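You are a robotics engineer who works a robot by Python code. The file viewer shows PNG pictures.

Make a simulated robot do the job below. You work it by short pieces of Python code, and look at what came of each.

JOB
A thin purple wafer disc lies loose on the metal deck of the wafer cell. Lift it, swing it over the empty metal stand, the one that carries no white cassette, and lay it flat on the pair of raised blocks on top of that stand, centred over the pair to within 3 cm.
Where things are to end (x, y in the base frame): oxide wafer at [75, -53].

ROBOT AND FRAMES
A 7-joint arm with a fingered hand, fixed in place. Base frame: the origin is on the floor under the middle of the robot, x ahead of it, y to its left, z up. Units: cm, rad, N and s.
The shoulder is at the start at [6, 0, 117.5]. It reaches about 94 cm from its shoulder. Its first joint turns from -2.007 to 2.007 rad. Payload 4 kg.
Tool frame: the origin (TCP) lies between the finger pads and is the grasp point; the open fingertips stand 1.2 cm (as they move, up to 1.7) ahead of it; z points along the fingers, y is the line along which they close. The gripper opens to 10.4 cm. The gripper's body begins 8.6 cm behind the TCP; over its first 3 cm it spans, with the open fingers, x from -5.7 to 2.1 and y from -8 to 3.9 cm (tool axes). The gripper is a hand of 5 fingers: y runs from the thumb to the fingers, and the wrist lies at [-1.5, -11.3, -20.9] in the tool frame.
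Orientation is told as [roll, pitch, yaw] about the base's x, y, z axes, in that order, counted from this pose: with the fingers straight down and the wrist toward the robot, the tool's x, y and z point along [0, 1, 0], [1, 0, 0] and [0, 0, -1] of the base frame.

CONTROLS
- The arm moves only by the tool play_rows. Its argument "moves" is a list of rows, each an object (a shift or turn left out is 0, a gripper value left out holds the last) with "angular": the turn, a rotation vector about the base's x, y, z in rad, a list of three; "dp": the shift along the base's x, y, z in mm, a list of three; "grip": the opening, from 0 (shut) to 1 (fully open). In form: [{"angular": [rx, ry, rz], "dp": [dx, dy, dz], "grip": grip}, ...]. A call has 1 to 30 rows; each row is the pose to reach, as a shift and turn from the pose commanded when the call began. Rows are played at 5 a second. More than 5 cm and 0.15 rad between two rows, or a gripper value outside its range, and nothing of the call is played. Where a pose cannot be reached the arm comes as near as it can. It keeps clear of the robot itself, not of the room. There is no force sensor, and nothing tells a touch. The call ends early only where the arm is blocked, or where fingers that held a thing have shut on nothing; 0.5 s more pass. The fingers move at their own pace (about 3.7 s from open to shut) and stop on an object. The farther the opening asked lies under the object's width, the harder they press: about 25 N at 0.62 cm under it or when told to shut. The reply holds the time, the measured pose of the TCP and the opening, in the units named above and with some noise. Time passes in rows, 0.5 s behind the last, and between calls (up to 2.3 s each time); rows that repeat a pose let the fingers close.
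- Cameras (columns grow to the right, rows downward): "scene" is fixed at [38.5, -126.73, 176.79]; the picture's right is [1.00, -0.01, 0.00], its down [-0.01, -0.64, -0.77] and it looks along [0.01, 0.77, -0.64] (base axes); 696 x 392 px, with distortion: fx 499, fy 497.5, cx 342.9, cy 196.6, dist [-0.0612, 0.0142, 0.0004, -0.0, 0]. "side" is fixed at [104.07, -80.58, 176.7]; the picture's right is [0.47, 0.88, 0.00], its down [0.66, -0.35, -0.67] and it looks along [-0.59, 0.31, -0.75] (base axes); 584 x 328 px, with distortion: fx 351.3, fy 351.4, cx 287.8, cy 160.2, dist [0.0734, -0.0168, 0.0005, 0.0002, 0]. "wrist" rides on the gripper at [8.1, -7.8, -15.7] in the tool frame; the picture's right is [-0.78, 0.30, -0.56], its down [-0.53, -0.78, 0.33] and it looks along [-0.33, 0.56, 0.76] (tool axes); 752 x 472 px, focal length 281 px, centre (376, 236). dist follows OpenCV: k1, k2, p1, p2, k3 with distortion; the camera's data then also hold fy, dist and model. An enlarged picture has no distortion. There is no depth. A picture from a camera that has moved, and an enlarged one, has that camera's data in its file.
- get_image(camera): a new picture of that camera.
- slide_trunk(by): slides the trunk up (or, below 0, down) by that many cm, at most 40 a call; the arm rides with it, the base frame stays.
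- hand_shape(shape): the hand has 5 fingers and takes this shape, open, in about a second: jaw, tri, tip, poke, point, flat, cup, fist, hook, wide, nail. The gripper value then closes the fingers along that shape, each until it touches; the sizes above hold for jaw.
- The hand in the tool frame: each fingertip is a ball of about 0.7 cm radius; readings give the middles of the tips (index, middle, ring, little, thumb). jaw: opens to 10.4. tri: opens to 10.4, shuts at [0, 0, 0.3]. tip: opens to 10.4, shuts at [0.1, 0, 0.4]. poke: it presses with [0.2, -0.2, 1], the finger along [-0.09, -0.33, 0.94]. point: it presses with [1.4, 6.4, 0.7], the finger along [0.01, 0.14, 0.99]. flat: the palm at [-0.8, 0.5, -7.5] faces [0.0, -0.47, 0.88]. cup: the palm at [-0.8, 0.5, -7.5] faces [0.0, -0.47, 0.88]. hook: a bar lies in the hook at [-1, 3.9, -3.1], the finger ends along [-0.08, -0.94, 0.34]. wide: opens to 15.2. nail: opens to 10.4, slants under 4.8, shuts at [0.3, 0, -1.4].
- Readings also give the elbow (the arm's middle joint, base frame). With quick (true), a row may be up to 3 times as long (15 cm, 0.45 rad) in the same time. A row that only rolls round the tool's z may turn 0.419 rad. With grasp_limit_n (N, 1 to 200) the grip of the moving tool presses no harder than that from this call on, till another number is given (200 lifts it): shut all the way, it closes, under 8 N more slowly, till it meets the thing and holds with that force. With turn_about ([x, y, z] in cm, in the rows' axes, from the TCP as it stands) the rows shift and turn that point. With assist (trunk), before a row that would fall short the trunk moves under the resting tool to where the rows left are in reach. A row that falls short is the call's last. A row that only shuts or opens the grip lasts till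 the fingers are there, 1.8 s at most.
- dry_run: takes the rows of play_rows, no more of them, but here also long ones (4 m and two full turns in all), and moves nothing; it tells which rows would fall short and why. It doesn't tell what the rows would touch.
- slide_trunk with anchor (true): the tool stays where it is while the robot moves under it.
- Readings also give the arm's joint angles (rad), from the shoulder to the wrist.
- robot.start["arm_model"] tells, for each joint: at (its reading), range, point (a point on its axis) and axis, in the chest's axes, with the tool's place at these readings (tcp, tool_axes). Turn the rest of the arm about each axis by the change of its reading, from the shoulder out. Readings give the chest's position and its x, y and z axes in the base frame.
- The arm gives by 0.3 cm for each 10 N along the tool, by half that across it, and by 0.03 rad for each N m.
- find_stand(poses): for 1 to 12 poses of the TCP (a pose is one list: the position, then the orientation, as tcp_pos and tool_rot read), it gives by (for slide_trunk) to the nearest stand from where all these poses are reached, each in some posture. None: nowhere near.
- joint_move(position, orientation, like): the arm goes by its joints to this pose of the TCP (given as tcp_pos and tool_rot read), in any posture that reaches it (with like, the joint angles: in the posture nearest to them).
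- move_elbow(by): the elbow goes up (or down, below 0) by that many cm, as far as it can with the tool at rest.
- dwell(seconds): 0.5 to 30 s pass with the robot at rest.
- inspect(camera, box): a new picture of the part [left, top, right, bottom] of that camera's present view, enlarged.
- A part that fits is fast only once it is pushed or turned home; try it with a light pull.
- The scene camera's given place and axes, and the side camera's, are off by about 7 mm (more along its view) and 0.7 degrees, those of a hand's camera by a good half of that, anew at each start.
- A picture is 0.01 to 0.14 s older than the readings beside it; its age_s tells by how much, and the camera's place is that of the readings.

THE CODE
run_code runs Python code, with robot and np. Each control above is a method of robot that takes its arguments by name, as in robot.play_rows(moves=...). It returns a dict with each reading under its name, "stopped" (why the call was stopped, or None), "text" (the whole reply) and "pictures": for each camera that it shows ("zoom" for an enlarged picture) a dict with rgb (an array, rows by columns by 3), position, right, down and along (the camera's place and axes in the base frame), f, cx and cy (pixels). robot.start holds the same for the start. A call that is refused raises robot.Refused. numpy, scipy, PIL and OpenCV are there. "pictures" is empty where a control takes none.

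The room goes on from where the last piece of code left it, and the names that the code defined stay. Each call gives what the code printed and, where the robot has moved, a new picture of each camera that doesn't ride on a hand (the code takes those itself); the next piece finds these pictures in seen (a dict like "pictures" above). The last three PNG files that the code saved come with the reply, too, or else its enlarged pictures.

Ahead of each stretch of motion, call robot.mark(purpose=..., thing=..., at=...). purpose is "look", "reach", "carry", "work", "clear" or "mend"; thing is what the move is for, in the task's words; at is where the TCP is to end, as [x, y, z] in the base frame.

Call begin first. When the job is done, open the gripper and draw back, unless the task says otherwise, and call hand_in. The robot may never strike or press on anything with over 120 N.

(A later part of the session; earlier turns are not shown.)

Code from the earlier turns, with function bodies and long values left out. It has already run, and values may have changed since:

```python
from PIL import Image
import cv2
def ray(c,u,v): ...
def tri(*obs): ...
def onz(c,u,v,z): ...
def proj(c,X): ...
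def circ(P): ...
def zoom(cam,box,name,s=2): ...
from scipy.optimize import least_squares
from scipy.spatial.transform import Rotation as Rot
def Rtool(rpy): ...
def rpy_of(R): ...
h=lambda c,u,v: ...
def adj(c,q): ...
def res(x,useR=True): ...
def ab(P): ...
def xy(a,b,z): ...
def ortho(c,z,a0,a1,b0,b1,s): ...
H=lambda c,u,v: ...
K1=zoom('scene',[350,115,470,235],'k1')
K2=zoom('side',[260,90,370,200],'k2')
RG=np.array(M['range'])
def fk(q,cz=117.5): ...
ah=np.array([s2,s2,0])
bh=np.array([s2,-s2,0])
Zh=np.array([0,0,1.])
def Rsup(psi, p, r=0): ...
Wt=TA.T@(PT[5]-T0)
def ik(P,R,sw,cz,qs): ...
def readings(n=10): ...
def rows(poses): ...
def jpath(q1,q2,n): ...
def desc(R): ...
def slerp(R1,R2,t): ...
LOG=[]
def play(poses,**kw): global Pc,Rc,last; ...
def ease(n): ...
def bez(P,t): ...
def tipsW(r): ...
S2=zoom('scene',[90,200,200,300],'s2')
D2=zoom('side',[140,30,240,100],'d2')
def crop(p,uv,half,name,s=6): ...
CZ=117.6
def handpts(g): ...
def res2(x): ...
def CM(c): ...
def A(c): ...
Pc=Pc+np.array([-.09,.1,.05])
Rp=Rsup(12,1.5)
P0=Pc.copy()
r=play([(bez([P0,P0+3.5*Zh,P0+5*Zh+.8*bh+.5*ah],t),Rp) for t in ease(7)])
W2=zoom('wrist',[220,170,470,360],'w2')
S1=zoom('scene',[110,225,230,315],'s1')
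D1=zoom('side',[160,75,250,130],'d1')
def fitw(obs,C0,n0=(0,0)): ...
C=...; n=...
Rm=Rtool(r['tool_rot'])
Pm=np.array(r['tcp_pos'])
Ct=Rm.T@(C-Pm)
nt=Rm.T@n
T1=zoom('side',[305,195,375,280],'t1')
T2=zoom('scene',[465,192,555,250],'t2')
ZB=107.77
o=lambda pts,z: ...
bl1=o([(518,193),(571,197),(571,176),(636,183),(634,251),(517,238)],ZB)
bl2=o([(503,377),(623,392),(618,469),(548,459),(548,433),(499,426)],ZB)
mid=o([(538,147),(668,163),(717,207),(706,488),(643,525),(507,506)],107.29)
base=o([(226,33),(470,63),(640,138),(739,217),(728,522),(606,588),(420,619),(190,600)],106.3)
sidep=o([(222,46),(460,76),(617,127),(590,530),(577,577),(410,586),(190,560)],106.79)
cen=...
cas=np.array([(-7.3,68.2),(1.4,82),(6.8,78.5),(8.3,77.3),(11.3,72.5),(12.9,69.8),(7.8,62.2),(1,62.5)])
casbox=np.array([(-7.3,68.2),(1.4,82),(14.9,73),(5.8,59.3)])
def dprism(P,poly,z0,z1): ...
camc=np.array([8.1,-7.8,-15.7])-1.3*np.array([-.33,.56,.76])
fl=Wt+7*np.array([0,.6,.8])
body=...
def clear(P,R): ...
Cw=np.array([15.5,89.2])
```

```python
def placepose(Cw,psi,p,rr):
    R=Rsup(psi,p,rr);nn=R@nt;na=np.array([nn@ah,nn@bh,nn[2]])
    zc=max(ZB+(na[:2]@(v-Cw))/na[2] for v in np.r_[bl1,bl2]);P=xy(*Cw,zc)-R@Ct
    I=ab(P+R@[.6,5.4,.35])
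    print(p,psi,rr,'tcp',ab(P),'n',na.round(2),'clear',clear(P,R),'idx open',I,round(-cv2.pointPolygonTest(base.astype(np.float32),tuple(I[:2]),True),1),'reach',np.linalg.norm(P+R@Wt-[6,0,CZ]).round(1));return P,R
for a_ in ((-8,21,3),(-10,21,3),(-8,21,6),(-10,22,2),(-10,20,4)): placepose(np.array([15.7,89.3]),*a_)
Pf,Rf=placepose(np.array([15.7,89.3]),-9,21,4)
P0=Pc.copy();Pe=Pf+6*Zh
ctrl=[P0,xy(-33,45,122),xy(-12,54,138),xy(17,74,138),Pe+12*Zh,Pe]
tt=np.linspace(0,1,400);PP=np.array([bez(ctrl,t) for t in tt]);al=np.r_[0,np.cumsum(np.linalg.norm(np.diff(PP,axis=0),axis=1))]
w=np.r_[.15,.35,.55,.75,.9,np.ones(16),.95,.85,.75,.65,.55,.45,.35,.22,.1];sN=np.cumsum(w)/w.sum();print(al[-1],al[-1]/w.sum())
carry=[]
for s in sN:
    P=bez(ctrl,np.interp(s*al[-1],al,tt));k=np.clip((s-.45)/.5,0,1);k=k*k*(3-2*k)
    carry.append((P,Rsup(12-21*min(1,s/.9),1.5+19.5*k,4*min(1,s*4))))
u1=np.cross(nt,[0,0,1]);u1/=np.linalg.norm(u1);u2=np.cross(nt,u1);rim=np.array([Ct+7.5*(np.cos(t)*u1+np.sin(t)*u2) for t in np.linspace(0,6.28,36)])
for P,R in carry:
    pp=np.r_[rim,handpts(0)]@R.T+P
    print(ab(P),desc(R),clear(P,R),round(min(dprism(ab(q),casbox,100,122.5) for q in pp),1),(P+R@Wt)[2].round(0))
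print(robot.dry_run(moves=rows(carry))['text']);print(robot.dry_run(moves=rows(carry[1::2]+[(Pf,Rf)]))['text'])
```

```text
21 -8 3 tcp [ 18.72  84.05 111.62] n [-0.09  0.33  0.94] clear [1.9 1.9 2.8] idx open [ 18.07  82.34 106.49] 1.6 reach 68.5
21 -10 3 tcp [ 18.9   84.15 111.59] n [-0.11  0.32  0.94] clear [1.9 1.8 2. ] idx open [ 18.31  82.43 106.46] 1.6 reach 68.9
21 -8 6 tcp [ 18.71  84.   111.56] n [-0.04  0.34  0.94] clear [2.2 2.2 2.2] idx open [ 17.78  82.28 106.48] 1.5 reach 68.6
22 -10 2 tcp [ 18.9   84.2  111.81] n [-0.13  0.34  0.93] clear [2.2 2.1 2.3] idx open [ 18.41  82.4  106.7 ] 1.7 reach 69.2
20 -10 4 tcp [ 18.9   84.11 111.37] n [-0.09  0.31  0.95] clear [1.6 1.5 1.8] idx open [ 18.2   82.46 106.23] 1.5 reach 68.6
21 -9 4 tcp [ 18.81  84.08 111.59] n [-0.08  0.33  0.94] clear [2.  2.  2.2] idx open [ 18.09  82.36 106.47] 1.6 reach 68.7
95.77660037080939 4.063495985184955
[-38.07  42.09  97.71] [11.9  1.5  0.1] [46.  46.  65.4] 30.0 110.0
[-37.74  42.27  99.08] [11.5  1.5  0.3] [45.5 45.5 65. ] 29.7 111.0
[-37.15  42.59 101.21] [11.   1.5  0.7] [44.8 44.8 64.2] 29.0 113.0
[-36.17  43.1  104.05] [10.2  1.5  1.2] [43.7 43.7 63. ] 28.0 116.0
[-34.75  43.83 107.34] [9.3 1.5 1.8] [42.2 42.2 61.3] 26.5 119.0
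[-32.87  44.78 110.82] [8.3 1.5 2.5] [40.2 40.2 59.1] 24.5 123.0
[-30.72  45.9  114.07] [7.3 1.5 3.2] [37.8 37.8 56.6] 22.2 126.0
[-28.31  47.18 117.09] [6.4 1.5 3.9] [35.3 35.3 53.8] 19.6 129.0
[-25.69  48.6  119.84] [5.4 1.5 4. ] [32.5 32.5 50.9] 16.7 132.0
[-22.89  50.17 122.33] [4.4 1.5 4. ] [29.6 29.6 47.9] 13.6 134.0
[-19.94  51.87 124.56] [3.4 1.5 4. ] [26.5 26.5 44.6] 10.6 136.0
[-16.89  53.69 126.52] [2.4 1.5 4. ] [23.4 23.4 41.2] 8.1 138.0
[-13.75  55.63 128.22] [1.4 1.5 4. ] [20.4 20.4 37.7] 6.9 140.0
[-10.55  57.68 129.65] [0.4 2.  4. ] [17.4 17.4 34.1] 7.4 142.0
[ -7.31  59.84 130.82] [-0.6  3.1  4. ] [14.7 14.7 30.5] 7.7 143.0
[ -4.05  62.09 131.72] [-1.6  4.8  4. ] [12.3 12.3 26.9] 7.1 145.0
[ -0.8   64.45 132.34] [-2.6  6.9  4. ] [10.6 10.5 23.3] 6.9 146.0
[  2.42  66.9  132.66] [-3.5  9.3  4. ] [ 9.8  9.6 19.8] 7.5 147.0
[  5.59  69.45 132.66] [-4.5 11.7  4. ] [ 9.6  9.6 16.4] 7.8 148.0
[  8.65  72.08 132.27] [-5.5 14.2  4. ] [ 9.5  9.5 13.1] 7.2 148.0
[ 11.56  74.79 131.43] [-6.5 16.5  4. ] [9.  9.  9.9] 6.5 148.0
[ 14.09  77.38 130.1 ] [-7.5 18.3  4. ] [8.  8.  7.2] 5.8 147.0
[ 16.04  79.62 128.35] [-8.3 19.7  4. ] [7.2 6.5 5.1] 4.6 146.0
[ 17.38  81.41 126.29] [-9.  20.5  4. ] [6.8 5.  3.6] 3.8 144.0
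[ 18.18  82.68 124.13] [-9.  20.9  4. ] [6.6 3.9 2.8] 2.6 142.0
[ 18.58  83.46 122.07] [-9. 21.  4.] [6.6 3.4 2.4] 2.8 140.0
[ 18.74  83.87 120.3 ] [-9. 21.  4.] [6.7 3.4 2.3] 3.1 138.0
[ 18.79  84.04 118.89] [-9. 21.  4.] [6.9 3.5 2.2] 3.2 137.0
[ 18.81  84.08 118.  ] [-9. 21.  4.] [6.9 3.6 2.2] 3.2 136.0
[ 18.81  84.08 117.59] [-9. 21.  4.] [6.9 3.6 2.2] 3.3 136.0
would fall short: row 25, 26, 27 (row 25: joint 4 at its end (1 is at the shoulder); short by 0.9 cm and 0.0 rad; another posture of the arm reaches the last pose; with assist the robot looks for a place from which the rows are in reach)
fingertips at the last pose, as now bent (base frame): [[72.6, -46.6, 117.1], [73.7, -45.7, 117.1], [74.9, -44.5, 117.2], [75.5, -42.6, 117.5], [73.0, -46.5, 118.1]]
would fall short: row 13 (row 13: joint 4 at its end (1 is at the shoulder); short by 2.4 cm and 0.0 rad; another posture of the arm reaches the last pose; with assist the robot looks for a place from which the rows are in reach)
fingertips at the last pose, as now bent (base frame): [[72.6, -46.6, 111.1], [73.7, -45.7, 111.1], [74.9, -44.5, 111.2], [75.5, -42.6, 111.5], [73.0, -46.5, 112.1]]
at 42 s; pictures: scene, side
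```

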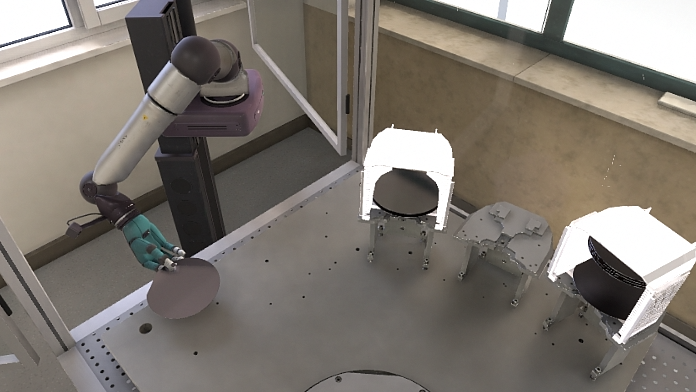

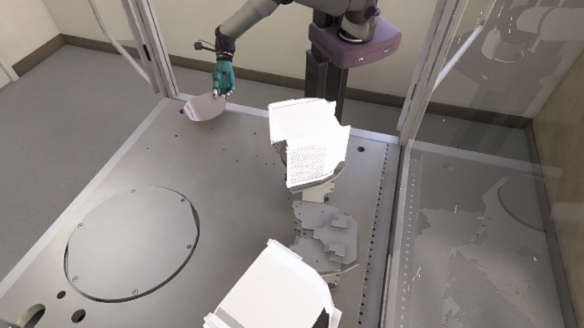

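```python
Pe=Pf+4.5*Zh-.3*bh
ctrl=[P0,xy(-33,45,122),xy(-12,53,136),xy(19,70,136),Pe+11*Zh-1*bh,Pe]
PP=np.array([bez(ctrl,t) for t in tt]);al=np.r_[0,np.cumsum(np.linalg.norm(np.diff(PP,axis=0),axis=1))];print(al[-1]/w.sum())
carry=[]
for s in sN:
    P=bez(ctrl,np.interp(s*al[-1],al,tt));k=np.clip((s-.78)/.22,0,1)**1.5
    carry.append((P,Rsup(12-19*s,1.5+11.5*k,4*min(1,s*4))))
ok=True
for P,R in carry[10:]:
    pp=np.r_[rim,handpts(0)[:-1]]@R.T+P;m=round(min(dprism(ab(q),casbox,100,122.5) for q in pp),1);cl=clear(P,R)
    print(ab(P),desc(R),cl,m,np.linalg.norm(P+R@Wt-[6,0,CZ]).round(1));ok&=(m>1.5 and cl.min()>2)
d=robot.dry_run(moves=rows(carry))['text'];d2=robot.dry_run(moves=rows(carry[1::2]+[(Pf,Rf)]))['text'];print(d,d2)
if ok and d.startswith('every') and d2.startswith('every'):
    robot.mark(purpose='carry',thing='purple wafer',at=Pf.tolist())
    r=play(carry)
    W1=robot.get_image(camera='wrist')['pictures']['wrist'];W1['cam']=2;Image.fromarray(W1['rgb']).resize((1504,944),Image.LANCZOS).save('w1.png')
    S1=zoom('scene',[370,40,590,260],'s1');S1['cam']=0
    D1=zoom('side',[270,80,450,280],'d1');D1['cam']=1
```

```text
4.0129511712780985
[-19.44  51.17 123.8 ] [5.  1.5 4. ] [26.8 26.8 44.6] 10.3 39.3
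[-16.28  52.85 125.61] [4.2 1.5 4. ] [23.8 23.8 41.2] 7.6 39.5
[-13.04  54.64 127.15] [3.4 1.5 4. ] [20.7 20.7 37.7] 5.9 40.0
[ -9.75  56.54 128.43] [2.6 1.5 4. ] [17.6 17.6 34.1] 6.2 40.8
[ -6.43  58.55 129.45] [1.8 1.5 4. ] [14.6 14.6 30.5] 7.0 42.1
[ -3.11  60.67 130.2 ] [1.  1.5 4. ] [11.7 11.7 26.9] 5.8 43.6
[  0.19  62.91 130.68] [0.2 1.5 4. ] [ 9.4  9.1 23.3] 4.9 45.5
[  3.43  65.26 130.87] [-0.7  1.5  4. ] [ 7.9  7.1 19.7] 5.3 47.6
[  6.59  67.74 130.74] [-1.5  1.5  4. ] [ 6.6  6.2 16.3] 4.8 49.9
[  9.6   70.34 130.25] [-2.3  1.5  4. ] [ 5.8  5.8 13. ] 4.1 52.4
[ 12.4   73.06 129.33] [-3.1  1.7  4. ] [5.1 5.1 9.9] 3.4 55.0
[ 14.76  75.72 127.97] [-3.8  2.9  4. ] [4.1 4.2 7.3] 2.7 57.9
[ 16.52  78.09 126.27] [-4.5  4.5  4. ] [3.3 3.  5.3] 1.4 60.4
[ 17.69  80.07 124.34] [-5.1  6.2  4. ] [3.8 1.8 4. ] 2.1 62.5
[ 18.35  81.59 122.32] [-5.7  7.9  4. ] [4.7 1.6 3.2] 2.0 64.1
[ 18.66  82.63 120.41] [-6.1  9.5  4. ] [5.6 2.3 2.8] 2.3 65.1
[ 18.78  83.27 118.72] [-6.5 10.8  4. ] [6.1 2.7 2.6] 2.6 65.8
[ 18.8   83.6  117.36] [-6.7 12.   4. ] [5.6 2.9 2.5] 2.8 66.2
[ 18.81  83.74 116.49] [-6.9 12.7  4. ] [4.9 3.  2.5] 2.9 66.4
[ 18.81  83.78 116.09] [-7. 13.  4.] [4.6 3.1 2.4] 2.9 66.5
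every row is in reach
fingertips at the last pose, as now bent (base frame): [[72.5, -46.4, 115.7], [73.5, -45.5, 115.6], [74.7, -44.2, 115.7], [75.2, -42.3, 115.8], [72.8, -46.2, 116.7]] every row is in reach
fingertips at the last pose, as now bent (base frame): [[72.6, -46.6, 111.1], [73.7, -45.7, 111.1], [74.9, -44.5, 111.2], [75.5, -42.6, 111.5], [73.0, -46.5, 112.1]]
at 42 s; pictures: scene, side
```

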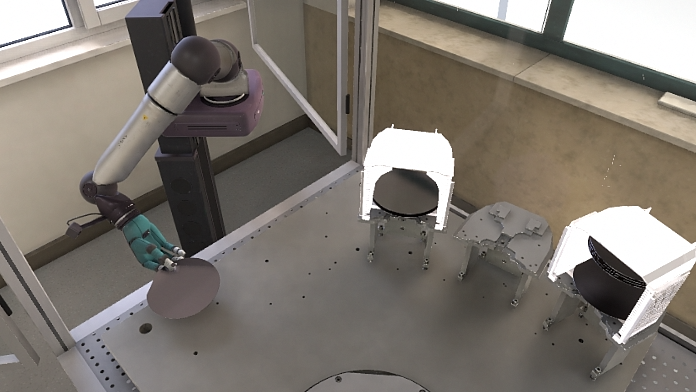

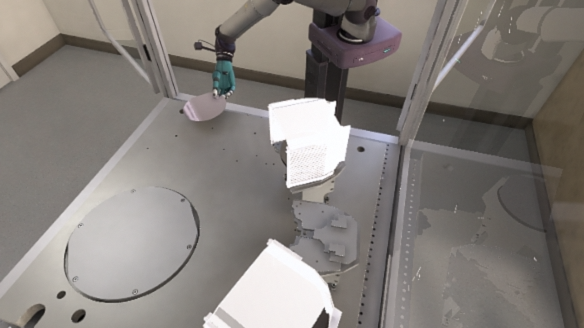

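```python
ctrl=[P0,xy(-33,45,123),xy(-12,53,138),xy(20,72,139),Pe+15*Zh-1*bh,Pe]
PP=np.array([bez(ctrl,t) for t in tt]);al=np.r_[0,np.cumsum(np.linalg.norm(np.diff(PP,axis=0),axis=1))];print(al[-1]/w.sum())
carry=[]
for s in sN:
    P=bez(ctrl,np.interp(s*al[-1],al,tt));k=np.clip((s-.78)/.22,0,1)**1.5
    carry.append((P,Rsup(12-19*s,1.5+11.5*k,4*min(1,s*4))))
ok=True
for P,R in carry[10:]:
    pp=np.r_[rim,handpts(0)[:-1]]@R.T+P;m=round(min(dprism(ab(q),casbox,100,122.5) for q in pp),1);cl=clear(P,R)
    print(ab(P),desc(R),cl,m,np.linalg.norm(P+R@Wt-[6,0,CZ]).round(1));ok&=(m>2 and cl.min()>2)
d=robot.dry_run(moves=rows(carry))['text'];d2=robot.dry_run(moves=rows(carry[1::2]+[(Pf,Rf)]))['text'];print(d,d2)
if ok and d.startswith('every') and d2.startswith('every'):
    robot.mark(purpose='carry',thing='purple wafer',at=Pf.tolist())
    r=play(carry)
    W1=robot.get_image(camera='wrist')['pictures']['wrist'];W1['cam']=2;Image.fromarray(W1['rgb']).resize((1504,944),Image.LANCZOS).save('w1.png')
    S1=zoom('scene',[370,40,590,260],'s1');S1['cam']=0
    D1=zoom('side',[270,80,450,280],'d1');D1['cam']=1
```

```text
4.173203348756184
[-19.23  51.46 125.31] [5.  1.5 4. ] [26.6 26.6 44.4] 10.3 40.1
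[-16.01  53.23 127.29] [4.2 1.5 4. ] [23.5 23.5 40.9] 8.1 40.5
[-12.7   55.11 129.  ] [3.4 1.5 4. ] [20.5 20.6 37.3] 7.3 41.2
[ -9.34  57.11 130.44] [2.6 1.5 4. ] [17.6 17.6 33.7] 8.2 42.3
[ -5.94  59.22 131.61] [1.8 1.5 4. ] [14.8 14.9 30. ] 8.2 43.7
[ -2.52  61.45 132.5 ] [1.  1.5 4. ] [12.4 12.4 26.3] 7.5 45.5
[  0.87  63.8  133.1 ] [0.2 1.5 4. ] [10.7 10.4 22.6] 7.3 47.5
[  4.22  66.28 133.38] [-0.7  1.5  4. ] [ 9.7  9.1 19. ] 7.8 49.8
[  7.47  68.88 133.29] [-1.5  1.5  4. ] [ 8.9  8.8 15.4] 7.2 52.3
[ 10.58  71.61 132.75] [-2.3  1.5  4. ] [ 8.3  8.3 12. ] 6.6 54.9
[ 13.43  74.45 131.65] [-3.1  1.7  4. ] [7.3 7.4 8.9] 5.7 57.5
[ 15.74  77.15 129.93] [-3.8  2.9  4. ] [6.  6.  6.3] 4.4 60.2
[ 17.32  79.44 127.73] [-4.5  4.5  4. ] [5.2 4.2 4.5] 2.9 62.4
[ 18.21  81.16 125.28] [-5.1  6.2  4. ] [5.1 2.6 3.5] 1.9 63.9
[ 18.62  82.33 122.87] [-5.7  7.9  4. ] [5.4 2.2 2.9] 2.2 65.0
[ 18.77  83.04 120.7 ] [-6.1  9.5  4. ] [5.9 2.5 2.7] 2.5 65.6
[ 18.8   83.45 118.86] [-6.5 10.8  4. ] [6.2 2.8 2.5] 2.7 66.0
[ 18.81  83.66 117.42] [-6.7 12.   4. ] [5.7 3.  2.5] 2.8 66.3
[ 18.81  83.75 116.5 ] [-6.9 12.7  4. ] [5.  3.1 2.5] 2.9 66.4
[ 18.81  83.78 116.09] [-7. 13.  4.] [4.6 3.1 2.4] 2.9 66.5
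every row is in reach
fingertips at the last pose, as now bent (base frame): [[72.5, -46.4, 115.7], [73.5, -45.5, 115.6], [74.7, -44.2, 115.7], [75.2, -42.3, 115.8], [72.8, -46.2, 116.7]] every row is in reach
fingertips at the last pose, as now bent (base frame): [[72.6, -46.6, 111.1], [73.7, -45.7, 111.1], [74.9, -44.5, 111.2], [75.5, -42.6, 111.5], [73.0, -46.5, 112.1]]
at 42 s; pictures: scene, side
```

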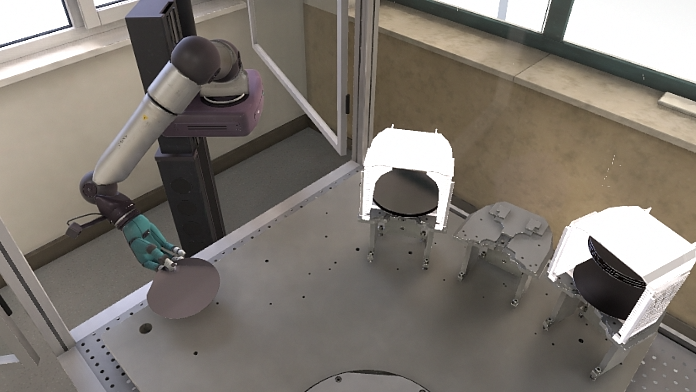

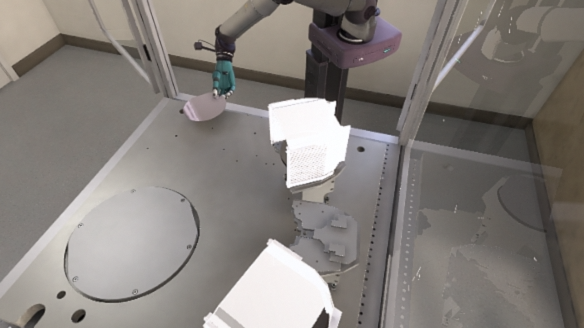

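```python
robot.mark(purpose='carry',thing='purple wafer',at=Pf.tolist())
r=play(carry)
W1=robot.get_image(camera='wrist')['pictures']['wrist'];W1['cam']=2;Image.fromarray(W1['rgb']).resize((1504,944),Image.LANCZOS).save('w1.png')
S1=zoom('scene',[370,40,590,260],'s1');S1['cam']=0
D1=zoom('side',[270,80,450,280],'d1');D1['cam']=1
```

```text
time_s: 46.8
tcp_pos: [63.5, -43.13, 131.46]
tool_rot: [1.016, 1.496, -2.965]
finger_gap: 0.0
shape: jaw
fingertips: [[0.46, 0.39, 0.41], [-1.11, 0.3, 0.36], [-2.72, -0.03, 0.0], [-4.34, 0.2, -1.18], [-0.04, -0.73, 0.17]]
joint angles: [-0.073, 0.791, -1.182, 1.157, -2.368, -0.721, -0.154]
elbow: [31.05, 1.73, 142.18]
joints allow a turn about the tool's z of: [6.283, -2.618]
trunk travel left (down, up): [-75.6, 23.4]
chest position: [-0.06, -0.12, 117.54]
chest axes: [[1.0, -0.0001, -0.0003], [0.0001, 1.0, 0.0003], [0.0003, -0.0003, 1.0]]
stopped in row 24: the arm was blocked; the commanded pose is now the measured one
stopped stopped in row 24: the arm was blocked; the commanded pose is now the measured one err [-9.04  2.82 15.37] [-0.14  -0.125  0.066] ab [ 14.4   75.4  131.46]
at 47 s; pictures: scene, side, w1.png, s1.png, d1.png
```

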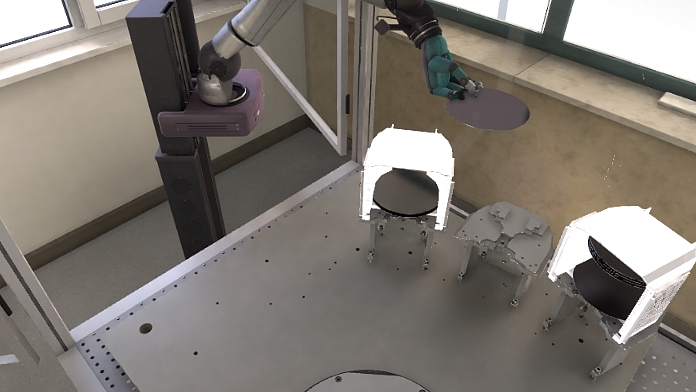

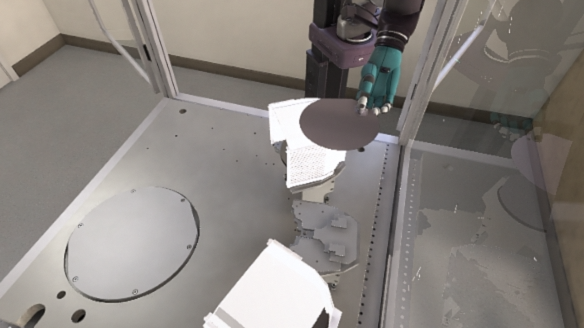

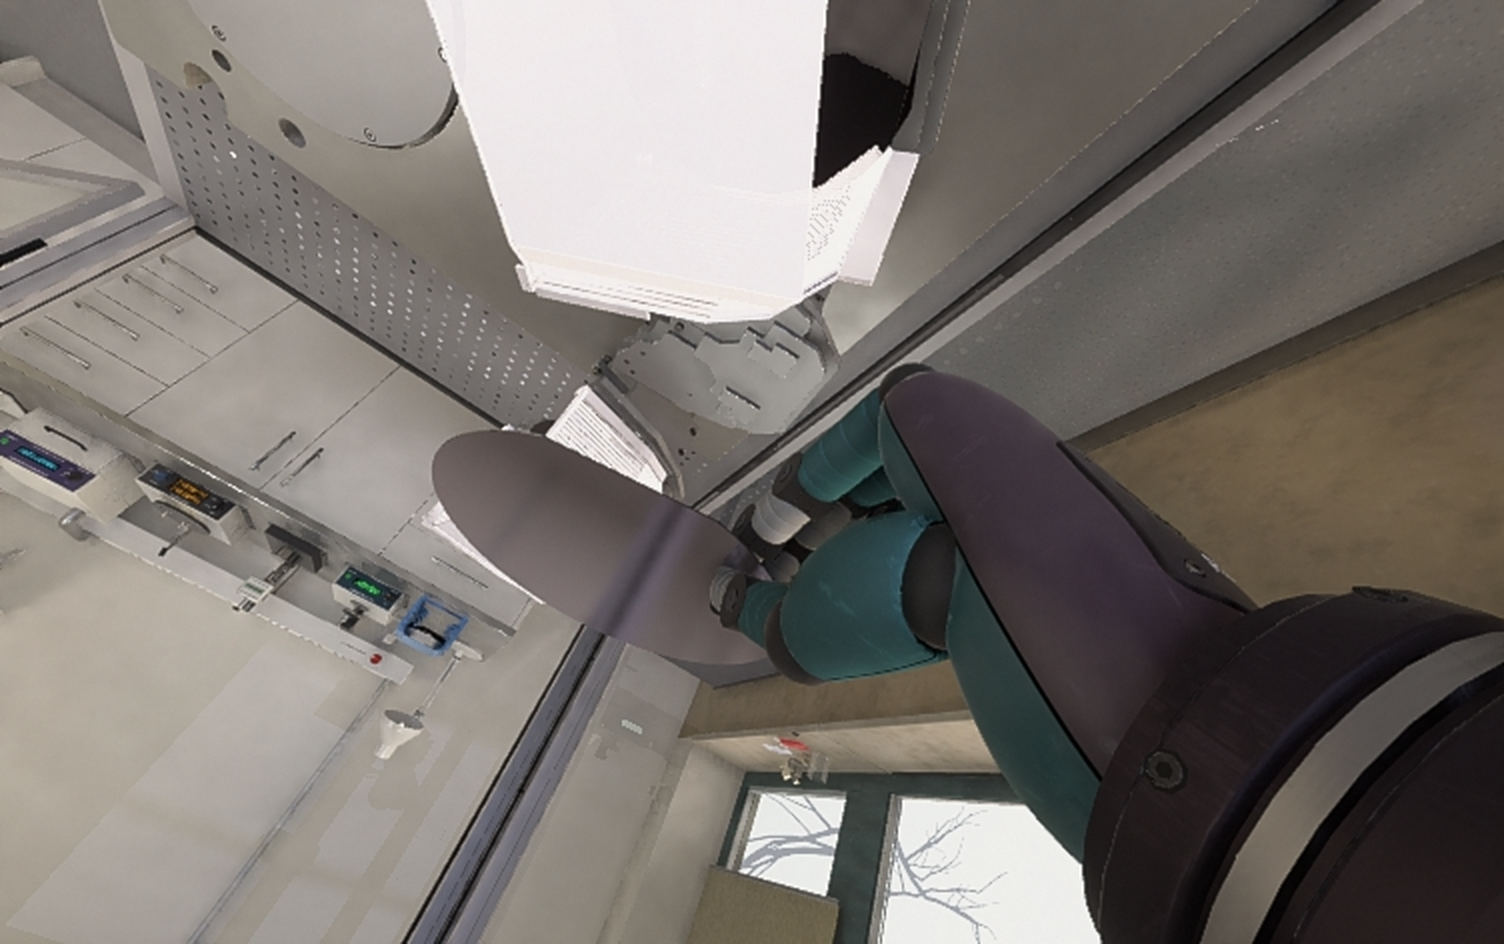

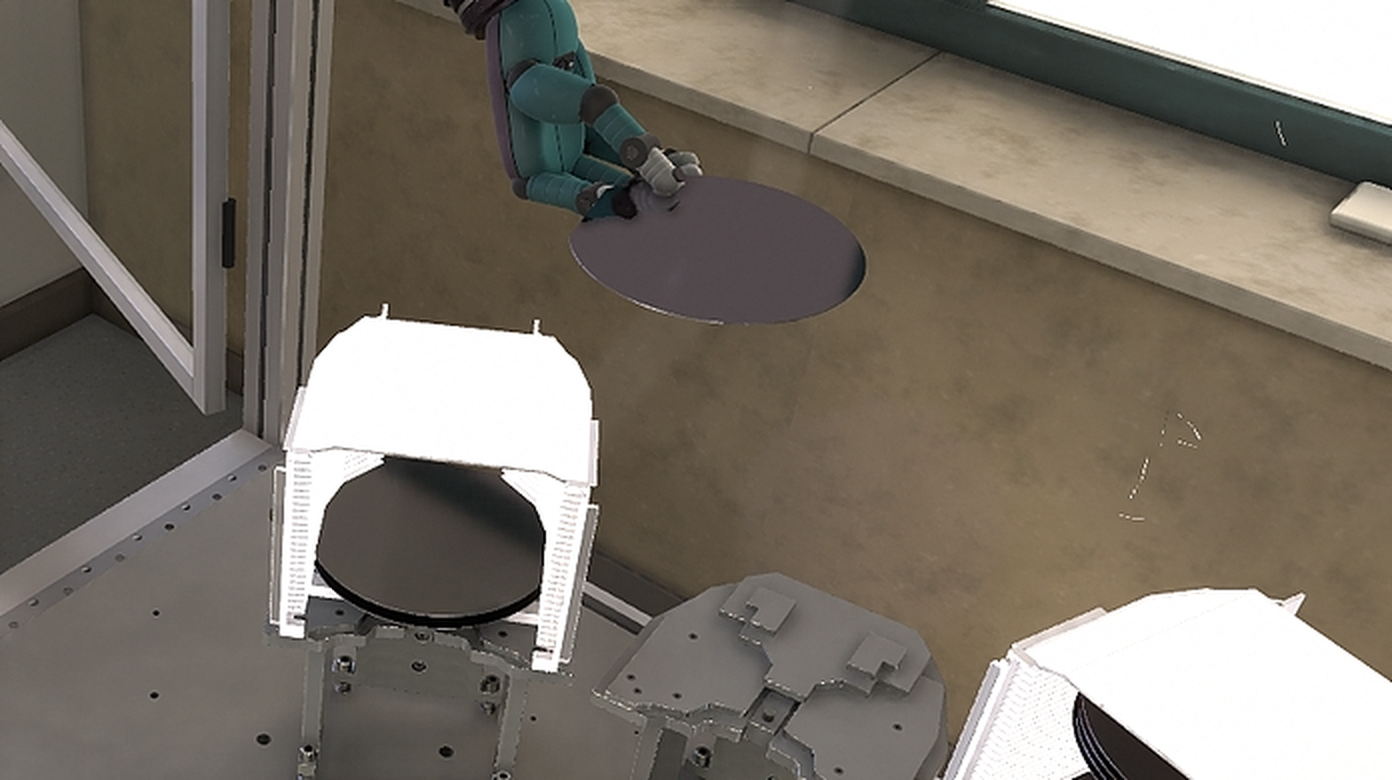

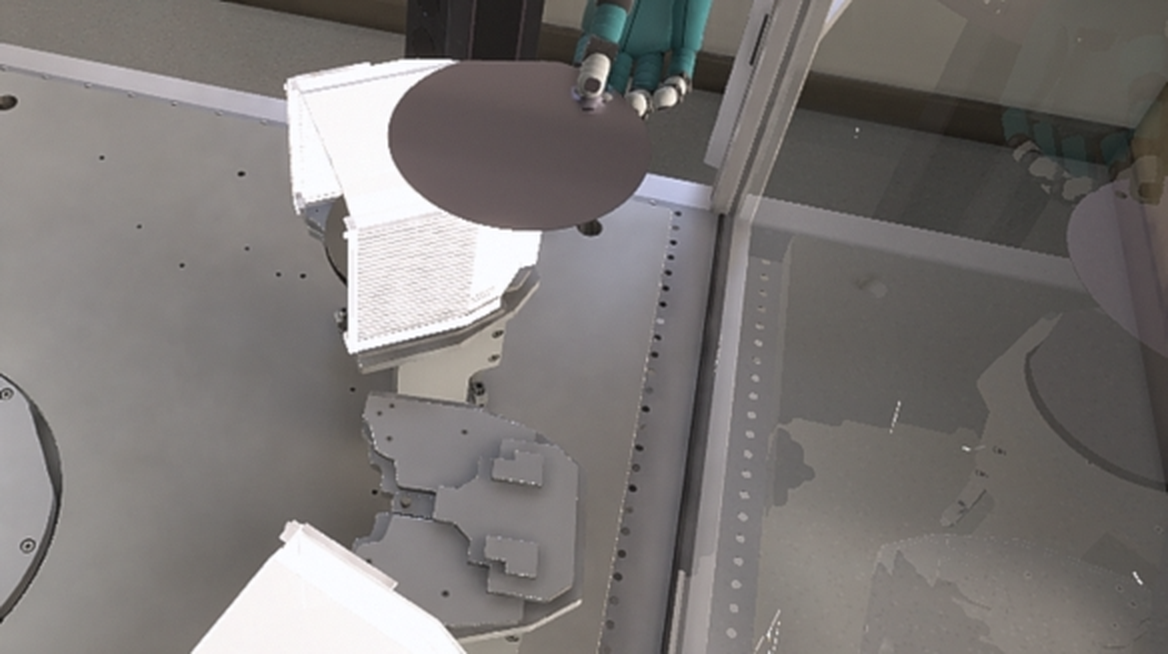

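```python
Pc=np.array(r['tcp_pos']);Rc=Rtool(r['tool_rot']);print(desc(Rc))
qn=np.array(r['joint angles']);P,R,J=fk(qn,117.54);print(ab(P),desc(R),'elbow',ab(J[3]),'wrist',ab(J[5]))
for p,q in (((250,266),(1066,238)),((285,260),(1086,248))):
    X,e=tri(H(K1,*p),H(K2,*q));print(ab(X),e)
L1=zoom('scene',[190,0,450,170],'l1');L1['cam']=0
L2=zoom('side',[330,0,560,150],'l2');L2['cam']=1
```

```text
[-3.2  2.3  3.6]
[ 14.36  75.39 131.4 ] [-3.3  2.2  3.8] elbow [ 23.11  20.52 142.15] wrist [ 17.75  55.08 143.42]
[26.81 28.45 86.13] [0.12, 0.12]
[28.02 29.59 86.54] [0.04, 0.04]
at 47 s; pictures: l1.png, l2.png
```

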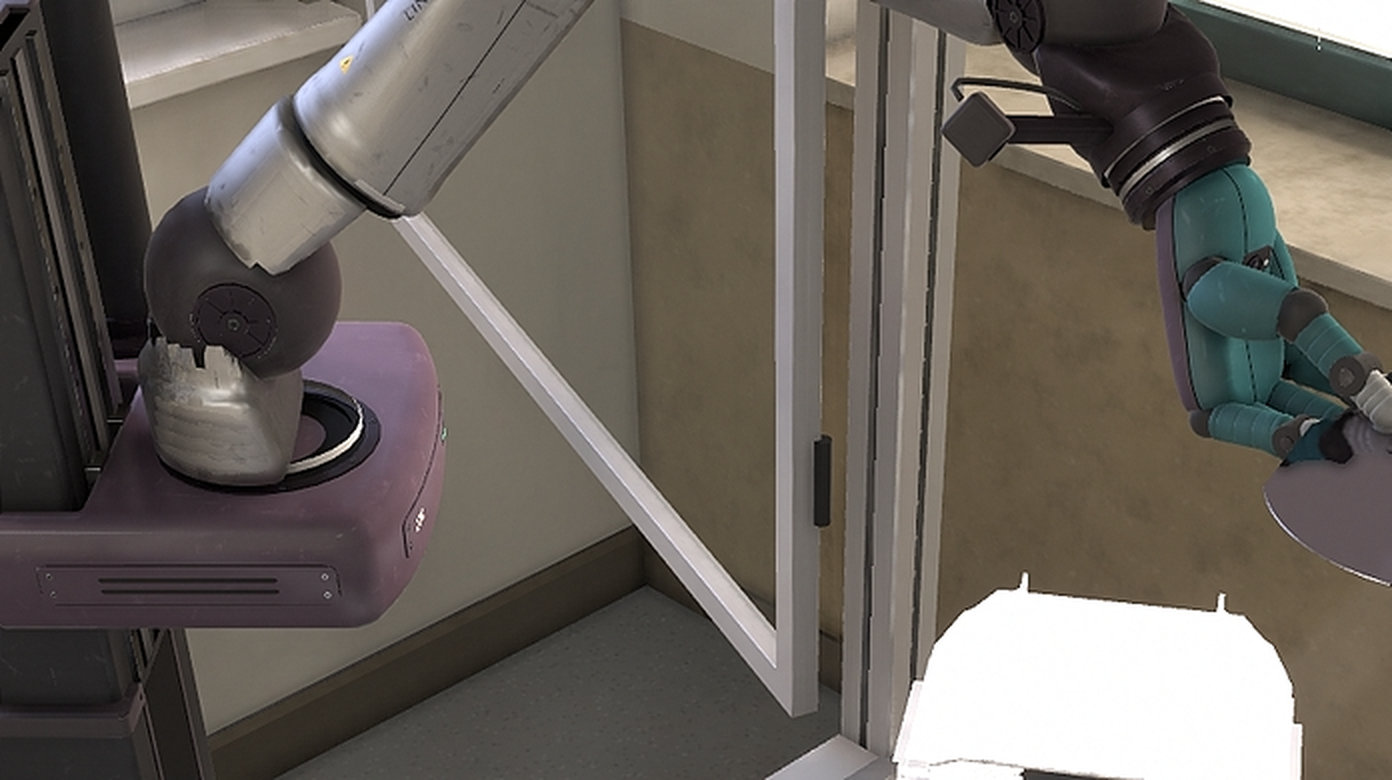

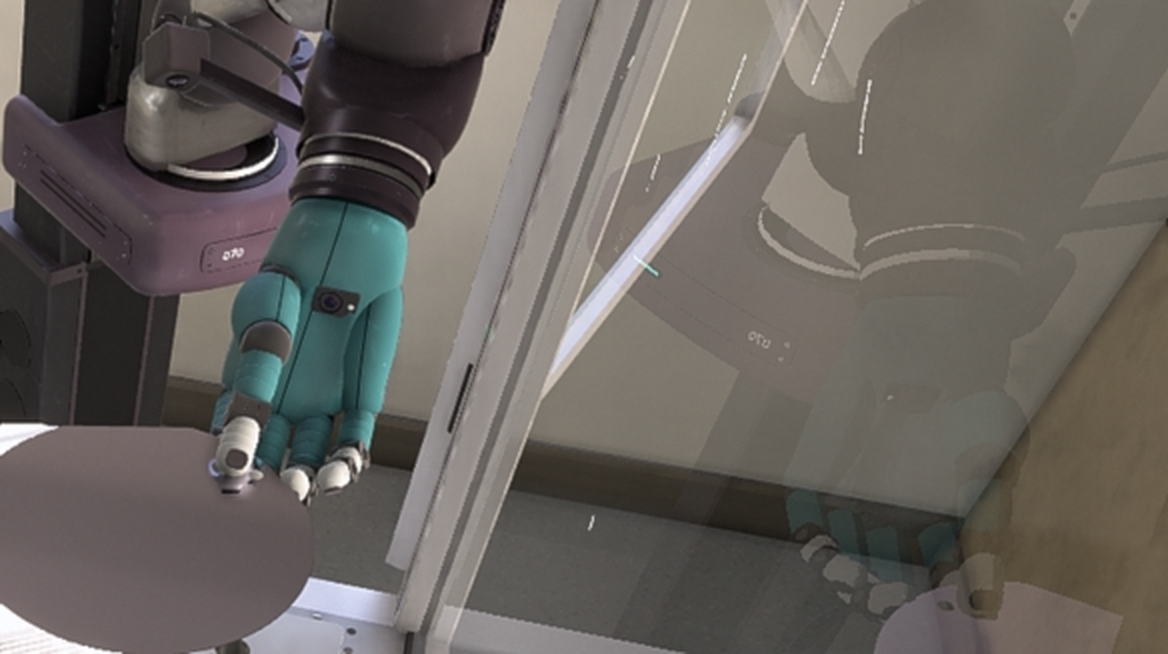

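```python
S2['cam']=0;D2['cam']=1
hub=tri(H(S2,598,293),H(D2,366,216));rr_=LOG[0][2];Ww=np.array(rr_['tcp_pos'])+Rtool(rr_['tool_rot'])@Wt;print('hub dist',np.linalg.norm(hub[0]-Ww),hub[1],proj(A(S2),Ww)*2,2*S2['f']/((Ww-S2['position'])@S2['along']))
CZ=117.55
def swivel(J):
    S=J[1];d=J[5]-S;u=d/np.linalg.norm(d);up=Zh-u*u[2];up/=np.linalg.norm(up);lf=np.cross(up,u);e=J[3]-S;return np.arctan2(e@lf,e@up)
def track(q,poses,sub=4):
    q=q.copy();out=[];Pp,Rp_,_=fk(q,CZ)
    for P,R in [p[:2] for p in poses]:
        for t in np.linspace(0,1,sub+1)[1:]:
            Pt_,Rt_=Pp+(P-Pp)*t,slerp(Rp_,R,t)
            for it in range(3):
                p,rm,_=fk(q,CZ);e=np.r_[Pt_-p,30*Rot.from_matrix(Rt_@rm.T).as_rotvec()];Jm=np.zeros((6,7))
                for i in range(7):
                    dq=q.copy();dq[i]+=1e-5;p2,r2_,_=fk(dq,CZ);Jm[:,i]=np.r_[p2-p,30*Rot.from_matrix(r2_@rm.T).as_rotvec()]/1e-5
                st=np.linalg.pinv(Jm)@e
                bad=(q+st<RG[:,0]+.02)|(q+st>RG[:,1]-.02)
                if bad.any(): Jm[:,bad]=0;st=np.linalg.pinv(Jm)@e
                q+=st
        Pp,Rp_=P,R;out.append(q.copy())
    return out
frame=[np.array([26.5,28.5]),np.array([27.6,31.8]),np.array([27.6,36.0]),np.array([29.5,20.])]
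def armclear(J):
    pts=[ab(J[1]+(J[3]-J[1])*t)[:2] for t in np.linspace(0,1,36)]+[ab(J[3]+(J[5]-J[3])*t)[:2] for t in np.linspace(0,1,36)]
    return round(min(np.linalg.norm(p-f) for p in pts for f in frame),1)
def show(qs):
    for q in qs:
        P,R,J=fk(q,CZ);print(ab(P),q.round(2),'sw',swivel(J).round(2),'elbow',ab(J[3]),'axis-frame',armclear(J),'L',np.linalg.norm(J[5]-J[1]).round(1))
qs=track(np.array(LOG[-2][2]['joint angles']),carry);show(qs[17:25]);print('now');show([qn])
for sw in (.6,.45,.3,.15): show([ik(Pc,Rc,sw,CZ,qn)[0]])
for sw in (1.2,.8,.6,.45): show([ik(Pf,Rf,sw,CZ,np.array([.3,1.2,-.8,.5,-2.5,-1,.3]))[0]])
```

```text
hub dist 3.751587624459892 [0.02, 0.02] [[508.61144184 336.13227805]] 45.338695370647606
[  4.22  66.28 133.38] [-0.21  0.44 -1.26  1.56 -2.39 -0.59 -0.5 ] sw 0.51 elbow [ 16.79  12.41 149.2 ] axis-frame 13.9 L 49.8
[  7.47  68.88 133.29] [-0.18  0.55 -1.25  1.45 -2.37 -0.63 -0.41] sw 0.62 elbow [ 19.37  14.61 147.38] axis-frame 10.5 L 52.3
[ 10.58  71.61 132.75] [-0.15  0.66 -1.23  1.34 -2.35 -0.66 -0.31] sw 0.73 elbow [ 21.53  17.   145.2 ] axis-frame 7.4 L 54.9
[ 13.43  74.45 131.65] [-0.1   0.77 -1.21  1.21 -2.34 -0.7  -0.21] sw 0.82 elbow [ 23.17  19.6  142.69] axis-frame 4.9 L 57.5
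[ 15.74  77.15 129.93] [-0.04  0.87 -1.2   1.07 -2.33 -0.76 -0.11] sw 0.9 elbow [ 24.03  22.4  140.02] axis-frame 3.3 L 60.2
[ 17.32  79.44 127.73] [ 0.02  0.96 -1.18  0.94 -2.32 -0.81 -0.03] sw 0.96 elbow [ 24.17  24.96 137.55] axis-frame 2.6 L 62.4
[ 18.21  81.16 125.28] [ 0.07  1.03 -1.17  0.84 -2.32 -0.85  0.04] sw 1.0 elbow [ 23.9   27.05 135.43] axis-frame 2.7 L 63.9
[ 18.62  82.33 122.87] [ 0.12  1.09 -1.16  0.76 -2.31 -0.88  0.08] sw 1.02 elbow [ 23.5   28.61 133.72] axis-frame 3.0 L 65.0
now
[ 14.36  75.39 131.41] [-0.07  0.79 -1.18  1.16 -2.37 -0.72 -0.15] sw 0.82 elbow [ 23.11  20.52 142.16] axis-frame 4.6 L 58.6
[ 14.4   75.4  131.46] [ 0.02  0.68 -0.93  1.16 -2.67 -0.65  0.  ] sw 0.6 elbow [ 19.64  20.16 144.68] axis-frame 7.3 L 58.6
[ 14.4   75.4  131.46] [ 0.11  0.62 -0.73  1.16 -2.9  -0.62  0.13] sw 0.45 elbow [ 17.08  20.18 145.96] axis-frame 9.3 L 58.6
[ 14.4   75.4  131.46] [ 0.23  0.58 -0.51  1.16  3.14 -0.61  0.27] sw 0.3 elbow [ 14.39  20.42 146.9 ] axis-frame 11.3 L 58.6
[ 14.4   75.4  131.46] [ 0.37  0.55 -0.26  1.16  2.9  -0.62  0.41] sw 0.15 elbow [ 11.62  20.86 147.48] axis-frame 13.1 L 58.6
[ 18.81  84.09 111.59] [ 0.31  1.33 -1.24  0.38 -2.16 -1.15  0.25] sw 1.2 elbow [ 19.71  34.52 125.93] axis-frame 7.7 L 68.7
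[ 18.81  84.09 111.59] [ 0.35  1.26 -0.83  0.38 -2.58 -1.1   0.32] sw 0.8 elbow [ 18.23  34.56 128.13] axis-frame 9.0 L 68.7
[ 18.81  84.09 111.59] [ 0.38  1.24 -0.63  0.38 -2.8  -1.08  0.35] sw 0.6 elbow [ 17.21  34.7  128.97] axis-frame 10.0 L 68.7
[ 18.81  84.09 111.59] [ 0.41  1.22 -0.47  0.38 -2.96 -1.07  0.39] sw 0.45 elbow [ 16.36  34.86 129.47] axis-frame 10.8 L 68.7
at 47 s; pictures: none, as the robot has not moved
```

```python
Pe=Pf+3.2*Zh-.2*bh;Re=Rsup(-8,19,4)
def waydown(ctrl,n=12,pw=1.):
    return [(bez(ctrl,t),slerp(Rc,Re,t**pw)) for t in ease(n)]
down=waydown([Pc,xy(15.5,83,130.5),xy(18.5,84,123),Pe],13,1.1)
for q_ in (qn,ik(Pc,Rc,.55,CZ,qn)[0]):
    show(track(q_,down+[(Pf,Rf)],2));print()
for P,R in down:
    pp=np.r_[rim,handpts(0)[:-1]]@R.T+P;print(ab(P),desc(R),clear(P,R),round(min(dprism(ab(q),casbox,100,122.5) for q in pp),1),round(min(dprism(ab(q),cas,100,122.5) for q in pp),1))
```

```text
[ 14.46  75.78 131.41] [-0.06  0.8  -1.18  1.13 -2.36 -0.73 -0.15] sw 0.83 elbow [ 23.03  20.94 141.93] axis-frame 4.6 L 59.0
[ 14.64  76.77 131.2 ] [-0.02  0.83 -1.17  1.08 -2.36 -0.76 -0.13] sw 0.85 elbow [ 22.91  22.07 141.22] axis-frame 4.4 L 60.1
[ 14.94  78.13 130.73] [ 0.03  0.87 -1.16  0.99 -2.35 -0.81 -0.09] sw 0.88 elbow [ 22.66  23.67 140.13] axis-frame 4.4 L 61.5
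[ 15.38  79.6  129.88] [ 0.08  0.92 -1.14  0.9  -2.35 -0.86 -0.05] sw 0.92 elbow [ 22.28  25.48 138.76] axis-frame 4.5 L 63.1
[ 15.95  80.96 128.58] [ 0.14  0.97 -1.13  0.79 -2.35 -0.92  0.  ] sw 0.95 elbow [ 21.79  27.29 137.23] axis-frame 4.8 L 64.6
[ 16.58  82.09 126.85] [ 0.18  1.03 -1.13  0.7  -2.34 -0.97  0.05] sw 0.98 elbow [ 21.27  28.93 135.63] axis-frame 5.2 L 65.8
[ 17.22  82.91 124.76] [ 0.22  1.08 -1.12  0.61 -2.34 -1.01  0.1 ] sw 1.0 elbow [ 20.8   30.31 134.07] axis-frame 6.0 L 66.7
[ 17.79  83.44 122.48] [ 0.25  1.13 -1.11  0.55 -2.34 -1.05  0.15] sw 1.02 elbow [ 20.43  31.4  132.61] axis-frame 6.7 L 67.4
[ 18.24  83.73 120.17] [ 0.27  1.17 -1.1   0.5  -2.34 -1.07  0.18] sw 1.03 elbow [ 20.18  32.23 131.31] axis-frame 7.2 L 67.8
[ 18.55  83.86 118.07] [ 0.28  1.2  -1.1   0.47 -2.33 -1.09  0.2 ] sw 1.03 elbow [ 20.01  32.83 130.22] axis-frame 7.3 L 68.1
[ 18.72  83.89 116.35] [ 0.29  1.23 -1.09  0.45 -2.33 -1.1   0.22] sw 1.03 elbow [ 19.9   33.24 129.39] axis-frame 7.4 L 68.2
[ 18.79  83.89 115.2 ] [ 0.3   1.24 -1.09  0.44 -2.33 -1.11  0.23] sw 1.04 elbow [ 19.83  33.5  128.85] axis-frame 7.5 L 68.3
[ 18.81  83.88 114.79] [ 0.3   1.25 -1.09  0.44 -2.33 -1.11  0.23] sw 1.04 elbow [ 19.81  33.58 128.66] axis-frame 7.5 L 68.3
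[ 18.81  84.08 111.59] [ 0.32  1.3  -1.08  0.39 -2.33 -1.12  0.27] sw 1.04 elbow [ 19.25  34.48 126.87] axis-frame 8.1 L 68.7

[ 14.46  75.78 131.41] [ 0.06  0.67 -0.86  1.13 -2.74 -0.65  0.04] sw 0.56 elbow [ 18.84  20.55 144.89] axis-frame 7.9 L 59.0
[ 14.64  76.77 131.2 ] [ 0.09  0.71 -0.85  1.08 -2.73 -0.68  0.05] sw 0.57 elbow [ 18.9   21.67 144.16] axis-frame 7.8 L 60.1
[ 14.94  78.13 130.73] [ 0.13  0.76 -0.84  0.99 -2.72 -0.73  0.07] sw 0.6 elbow [ 18.94  23.26 143.02] axis-frame 7.6 L 61.5
[ 15.38  79.6  129.88] [ 0.17  0.82 -0.82  0.9  -2.71 -0.79  0.09] sw 0.62 elbow [ 18.92  25.1  141.56] axis-frame 7.6 L 63.1
[ 15.95  80.96 128.58] [ 0.22  0.88 -0.81  0.79 -2.69 -0.85  0.12] sw 0.65 elbow [ 18.82  26.95 139.87] axis-frame 7.6 L 64.6
[ 16.58  82.09 126.85] [ 0.25  0.94 -0.8   0.7  -2.69 -0.91  0.16] sw 0.68 elbow [ 18.68  28.66 138.09] axis-frame 7.8 L 65.8
[ 17.22  82.91 124.76] [ 0.28  1.   -0.8   0.61 -2.68 -0.96  0.19] sw 0.7 elbow [ 18.54  30.11 136.33] axis-frame 8.1 L 66.7
[ 17.79  83.44 122.48] [ 0.3   1.06 -0.79  0.55 -2.67 -1.    0.22] sw 0.71 elbow [ 18.43  31.28 134.7 ] axis-frame 8.5 L 67.4
[ 18.24  83.73 120.17] [ 0.32  1.11 -0.78  0.5  -2.67 -1.03  0.25] sw 0.72 elbow [ 18.37  32.17 133.27] axis-frame 8.7 L 67.8
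[ 18.55  83.86 118.07] [ 0.33  1.14 -0.78  0.47 -2.67 -1.05  0.27] sw 0.72 elbow [ 18.33  32.82 132.1 ] axis-frame 8.8 L 68.1
[ 18.72  83.89 116.35] [ 0.33  1.17 -0.78  0.45 -2.66 -1.06  0.28] sw 0.73 elbow [ 18.3   33.27 131.2 ] axis-frame 8.8 L 68.2
[ 18.79  83.89 115.2 ] [ 0.34  1.19 -0.77  0.44 -2.66 -1.06  0.29] sw 0.73 elbow [ 18.28  33.54 130.62] axis-frame 8.9 L 68.3
[ 18.81  83.88 114.79] [ 0.34  1.19 -0.77  0.44 -2.66 -1.07  0.29] sw 0.73 elbow [ 18.27  33.64 130.42] axis-frame 8.9 L 68.3
[ 18.81  84.08 111.59] [ 0.36  1.25 -0.77  0.39 -2.66 -1.09  0.33] sw 0.73 elbow [ 17.92  34.58 128.46] axis-frame 9.3 L 68.7

[ 14.46  75.78 131.41] [-3.2  2.4  3.6] [7.2 7.3 7.9] 5.6 5.6
[ 14.64  76.77 131.2 ] [-3.4  3.1  3.6] [7.  7.1 7.6] 5.4 5.4
[ 14.94  78.13 130.73] [-3.7  4.1  3.6] [6.7 6.7 7.3] 5.0 5.0
[ 15.38  79.6  129.88] [-4.1  5.5  3.6] [6.3 6.  6.7] 4.4 4.5
[ 15.95  80.96 128.58] [-4.6  7.2  3.6] [5.9 4.9 6. ] 3.3 4.0
[ 16.58  82.09 126.85] [-5.1  9.1  3.6] [5.5 3.7 5.2] 1.9 3.8
[ 17.22  82.91 124.76] [-5.7 11.1  3.6] [5.2 2.6 4.5] 1.0 4.3
[ 17.79  83.44 122.48] [-6.2 13.   3.7] [5.4 2.2 3.8] 1.8 5.1
[ 18.24  83.73 120.17] [-6.8 14.9  3.8] [5.9 2.6 3.2] 2.3 5.7
[ 18.55  83.86 118.07] [-7.3 16.5  3.9] [6.3 3.  2.8] 2.7 6.1
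[ 18.72  83.89 116.35] [-7.6 17.8  3.9] [6.  3.2 2.5] 2.9 6.2
[ 18.79  83.89 115.2 ] [-7.9 18.7  4. ] [5.1 3.3 2.4] 3.0 6.3
[ 18.81  83.88 114.79] [-8. 19.  4.] [4.7 3.3 2.4] 3.0 6.4
at 47 s; pictures: none, as the robot has not moved
```

```python
robot.mark(purpose='mend',thing='elbow clear of the door frame',at=Pc.tolist())
r=robot.move_elbow(by=3.0);print(r['text'])
qn=np.array(r['joint angles']);CZ=r['chest position'][2];show([qn])
Pc=(Pc+np.array(r['tcp_pos']))/2;Rc=slerp(Rc,Rtool(r['tool_rot']),.5)
down=waydown([Pc,xy(16.6,83,130.8),xy(19,84,123.5),Pe],15,1.1)
qs=track(qn,down,2);mc=min(armclear(fk(q,CZ)[2]) for q in qs);print(mc)
d=robot.dry_run(moves=rows(down+[(Pf,Rf)]))['text'];print(d)
if mc>6.5 and d.startswith('every') and not r['stopped']:
    robot.mark(purpose='carry',thing='purple wafer',at=Pf.tolist())
    r=play(down)
    W1=robot.get_image(camera='wrist')['pictures']['wrist'];W1['cam']=2;Image.fromarray(W1['rgb']).resize((1504,944),Image.LANCZOS).save('w1.png')
    S1=zoom('scene',[400,70,590,250],'s1');S1['cam']=0
    D1=zoom('side',[290,110,420,280],'d1');D1['cam']=1
```

```text
time_s: 47.9
tcp_pos: [63.68, -43.17, 131.33]
tool_rot: [1.039, 1.495, -2.944]
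finger_gap: 0.0
shape: jaw
fingertips: [[0.56, 0.36, 0.39], [-1.11, 0.3, 0.36], [-2.72, -0.03, 0.0], [-4.34, 0.2, -1.18], [0.13, -0.69, 0.1]]
joint angles: [0.028, 0.67, -0.895, 1.162, -2.717, -0.639, 0.021]
elbow: [27.78, -0.51, 145.08]
trunk travel left (down, up): [-75.6, 23.4]
chest position: [0.32, -0.04, 117.59]
chest axes: [[1.0, 0.0, -0.0017], [0.0, 1.0, 0.0001], [0.0017, -0.0001, 1.0]]
[ 14.4   75.32 131.5 ] [ 0.03  0.67 -0.9   1.16 -2.72 -0.64  0.02] sw 0.57 elbow [ 19.21  20.04 145.03] axis-frame 7.6 L 58.5
7.1
every row is in reach
fingertips at the last pose, as now bent (base frame): [[72.4, -46.7, 111.0], [73.7, -45.7, 110.9], [74.8, -44.6, 111.3], [75.4, -42.6, 111.5], [72.9, -46.6, 112.1]]
time_s: 49.5
tcp_pos: [66.91, -44.62, 130.55]
tool_rot: [0.669, 1.465, 2.96]
finger_gap: 0.0
shape: jaw
fingertips: [[0.56, 0.36, 0.39], [-1.11, 0.3, 0.36], [-2.72, -0.03, 0.0], [-4.34, 0.2, -1.18], [0.13, -0.69, 0.1]]
joint angles: [0.087, 0.834, -0.993, 0.942, -2.55, -0.798, 0.017]
elbow: [31.62, -2.35, 141.43]
joints allow a turn about the tool's z of: [6.283, -2.793]
trunk travel left (down, up): [-75.6, 23.4]
chest position: [0.05, -0.0, 117.53]
chest axes: [[1.0, -0.0001, -0.001], [0.0001, 1.0, 0.0004], [0.001, -0.0004, 1.0]]
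stopped in row 6: the arm was blocked; the commanded pose is now the measured one
stopped stopped in row 6: the arm was blocked; the commanded pose is now the measured one err [-5.7   1.4  15.76] [-0.191 -0.16   0.07 ] ab [ 15.76  78.86 130.55]
at 50 s; pictures: scene, side, w1.png, s1.png, d1.png
```

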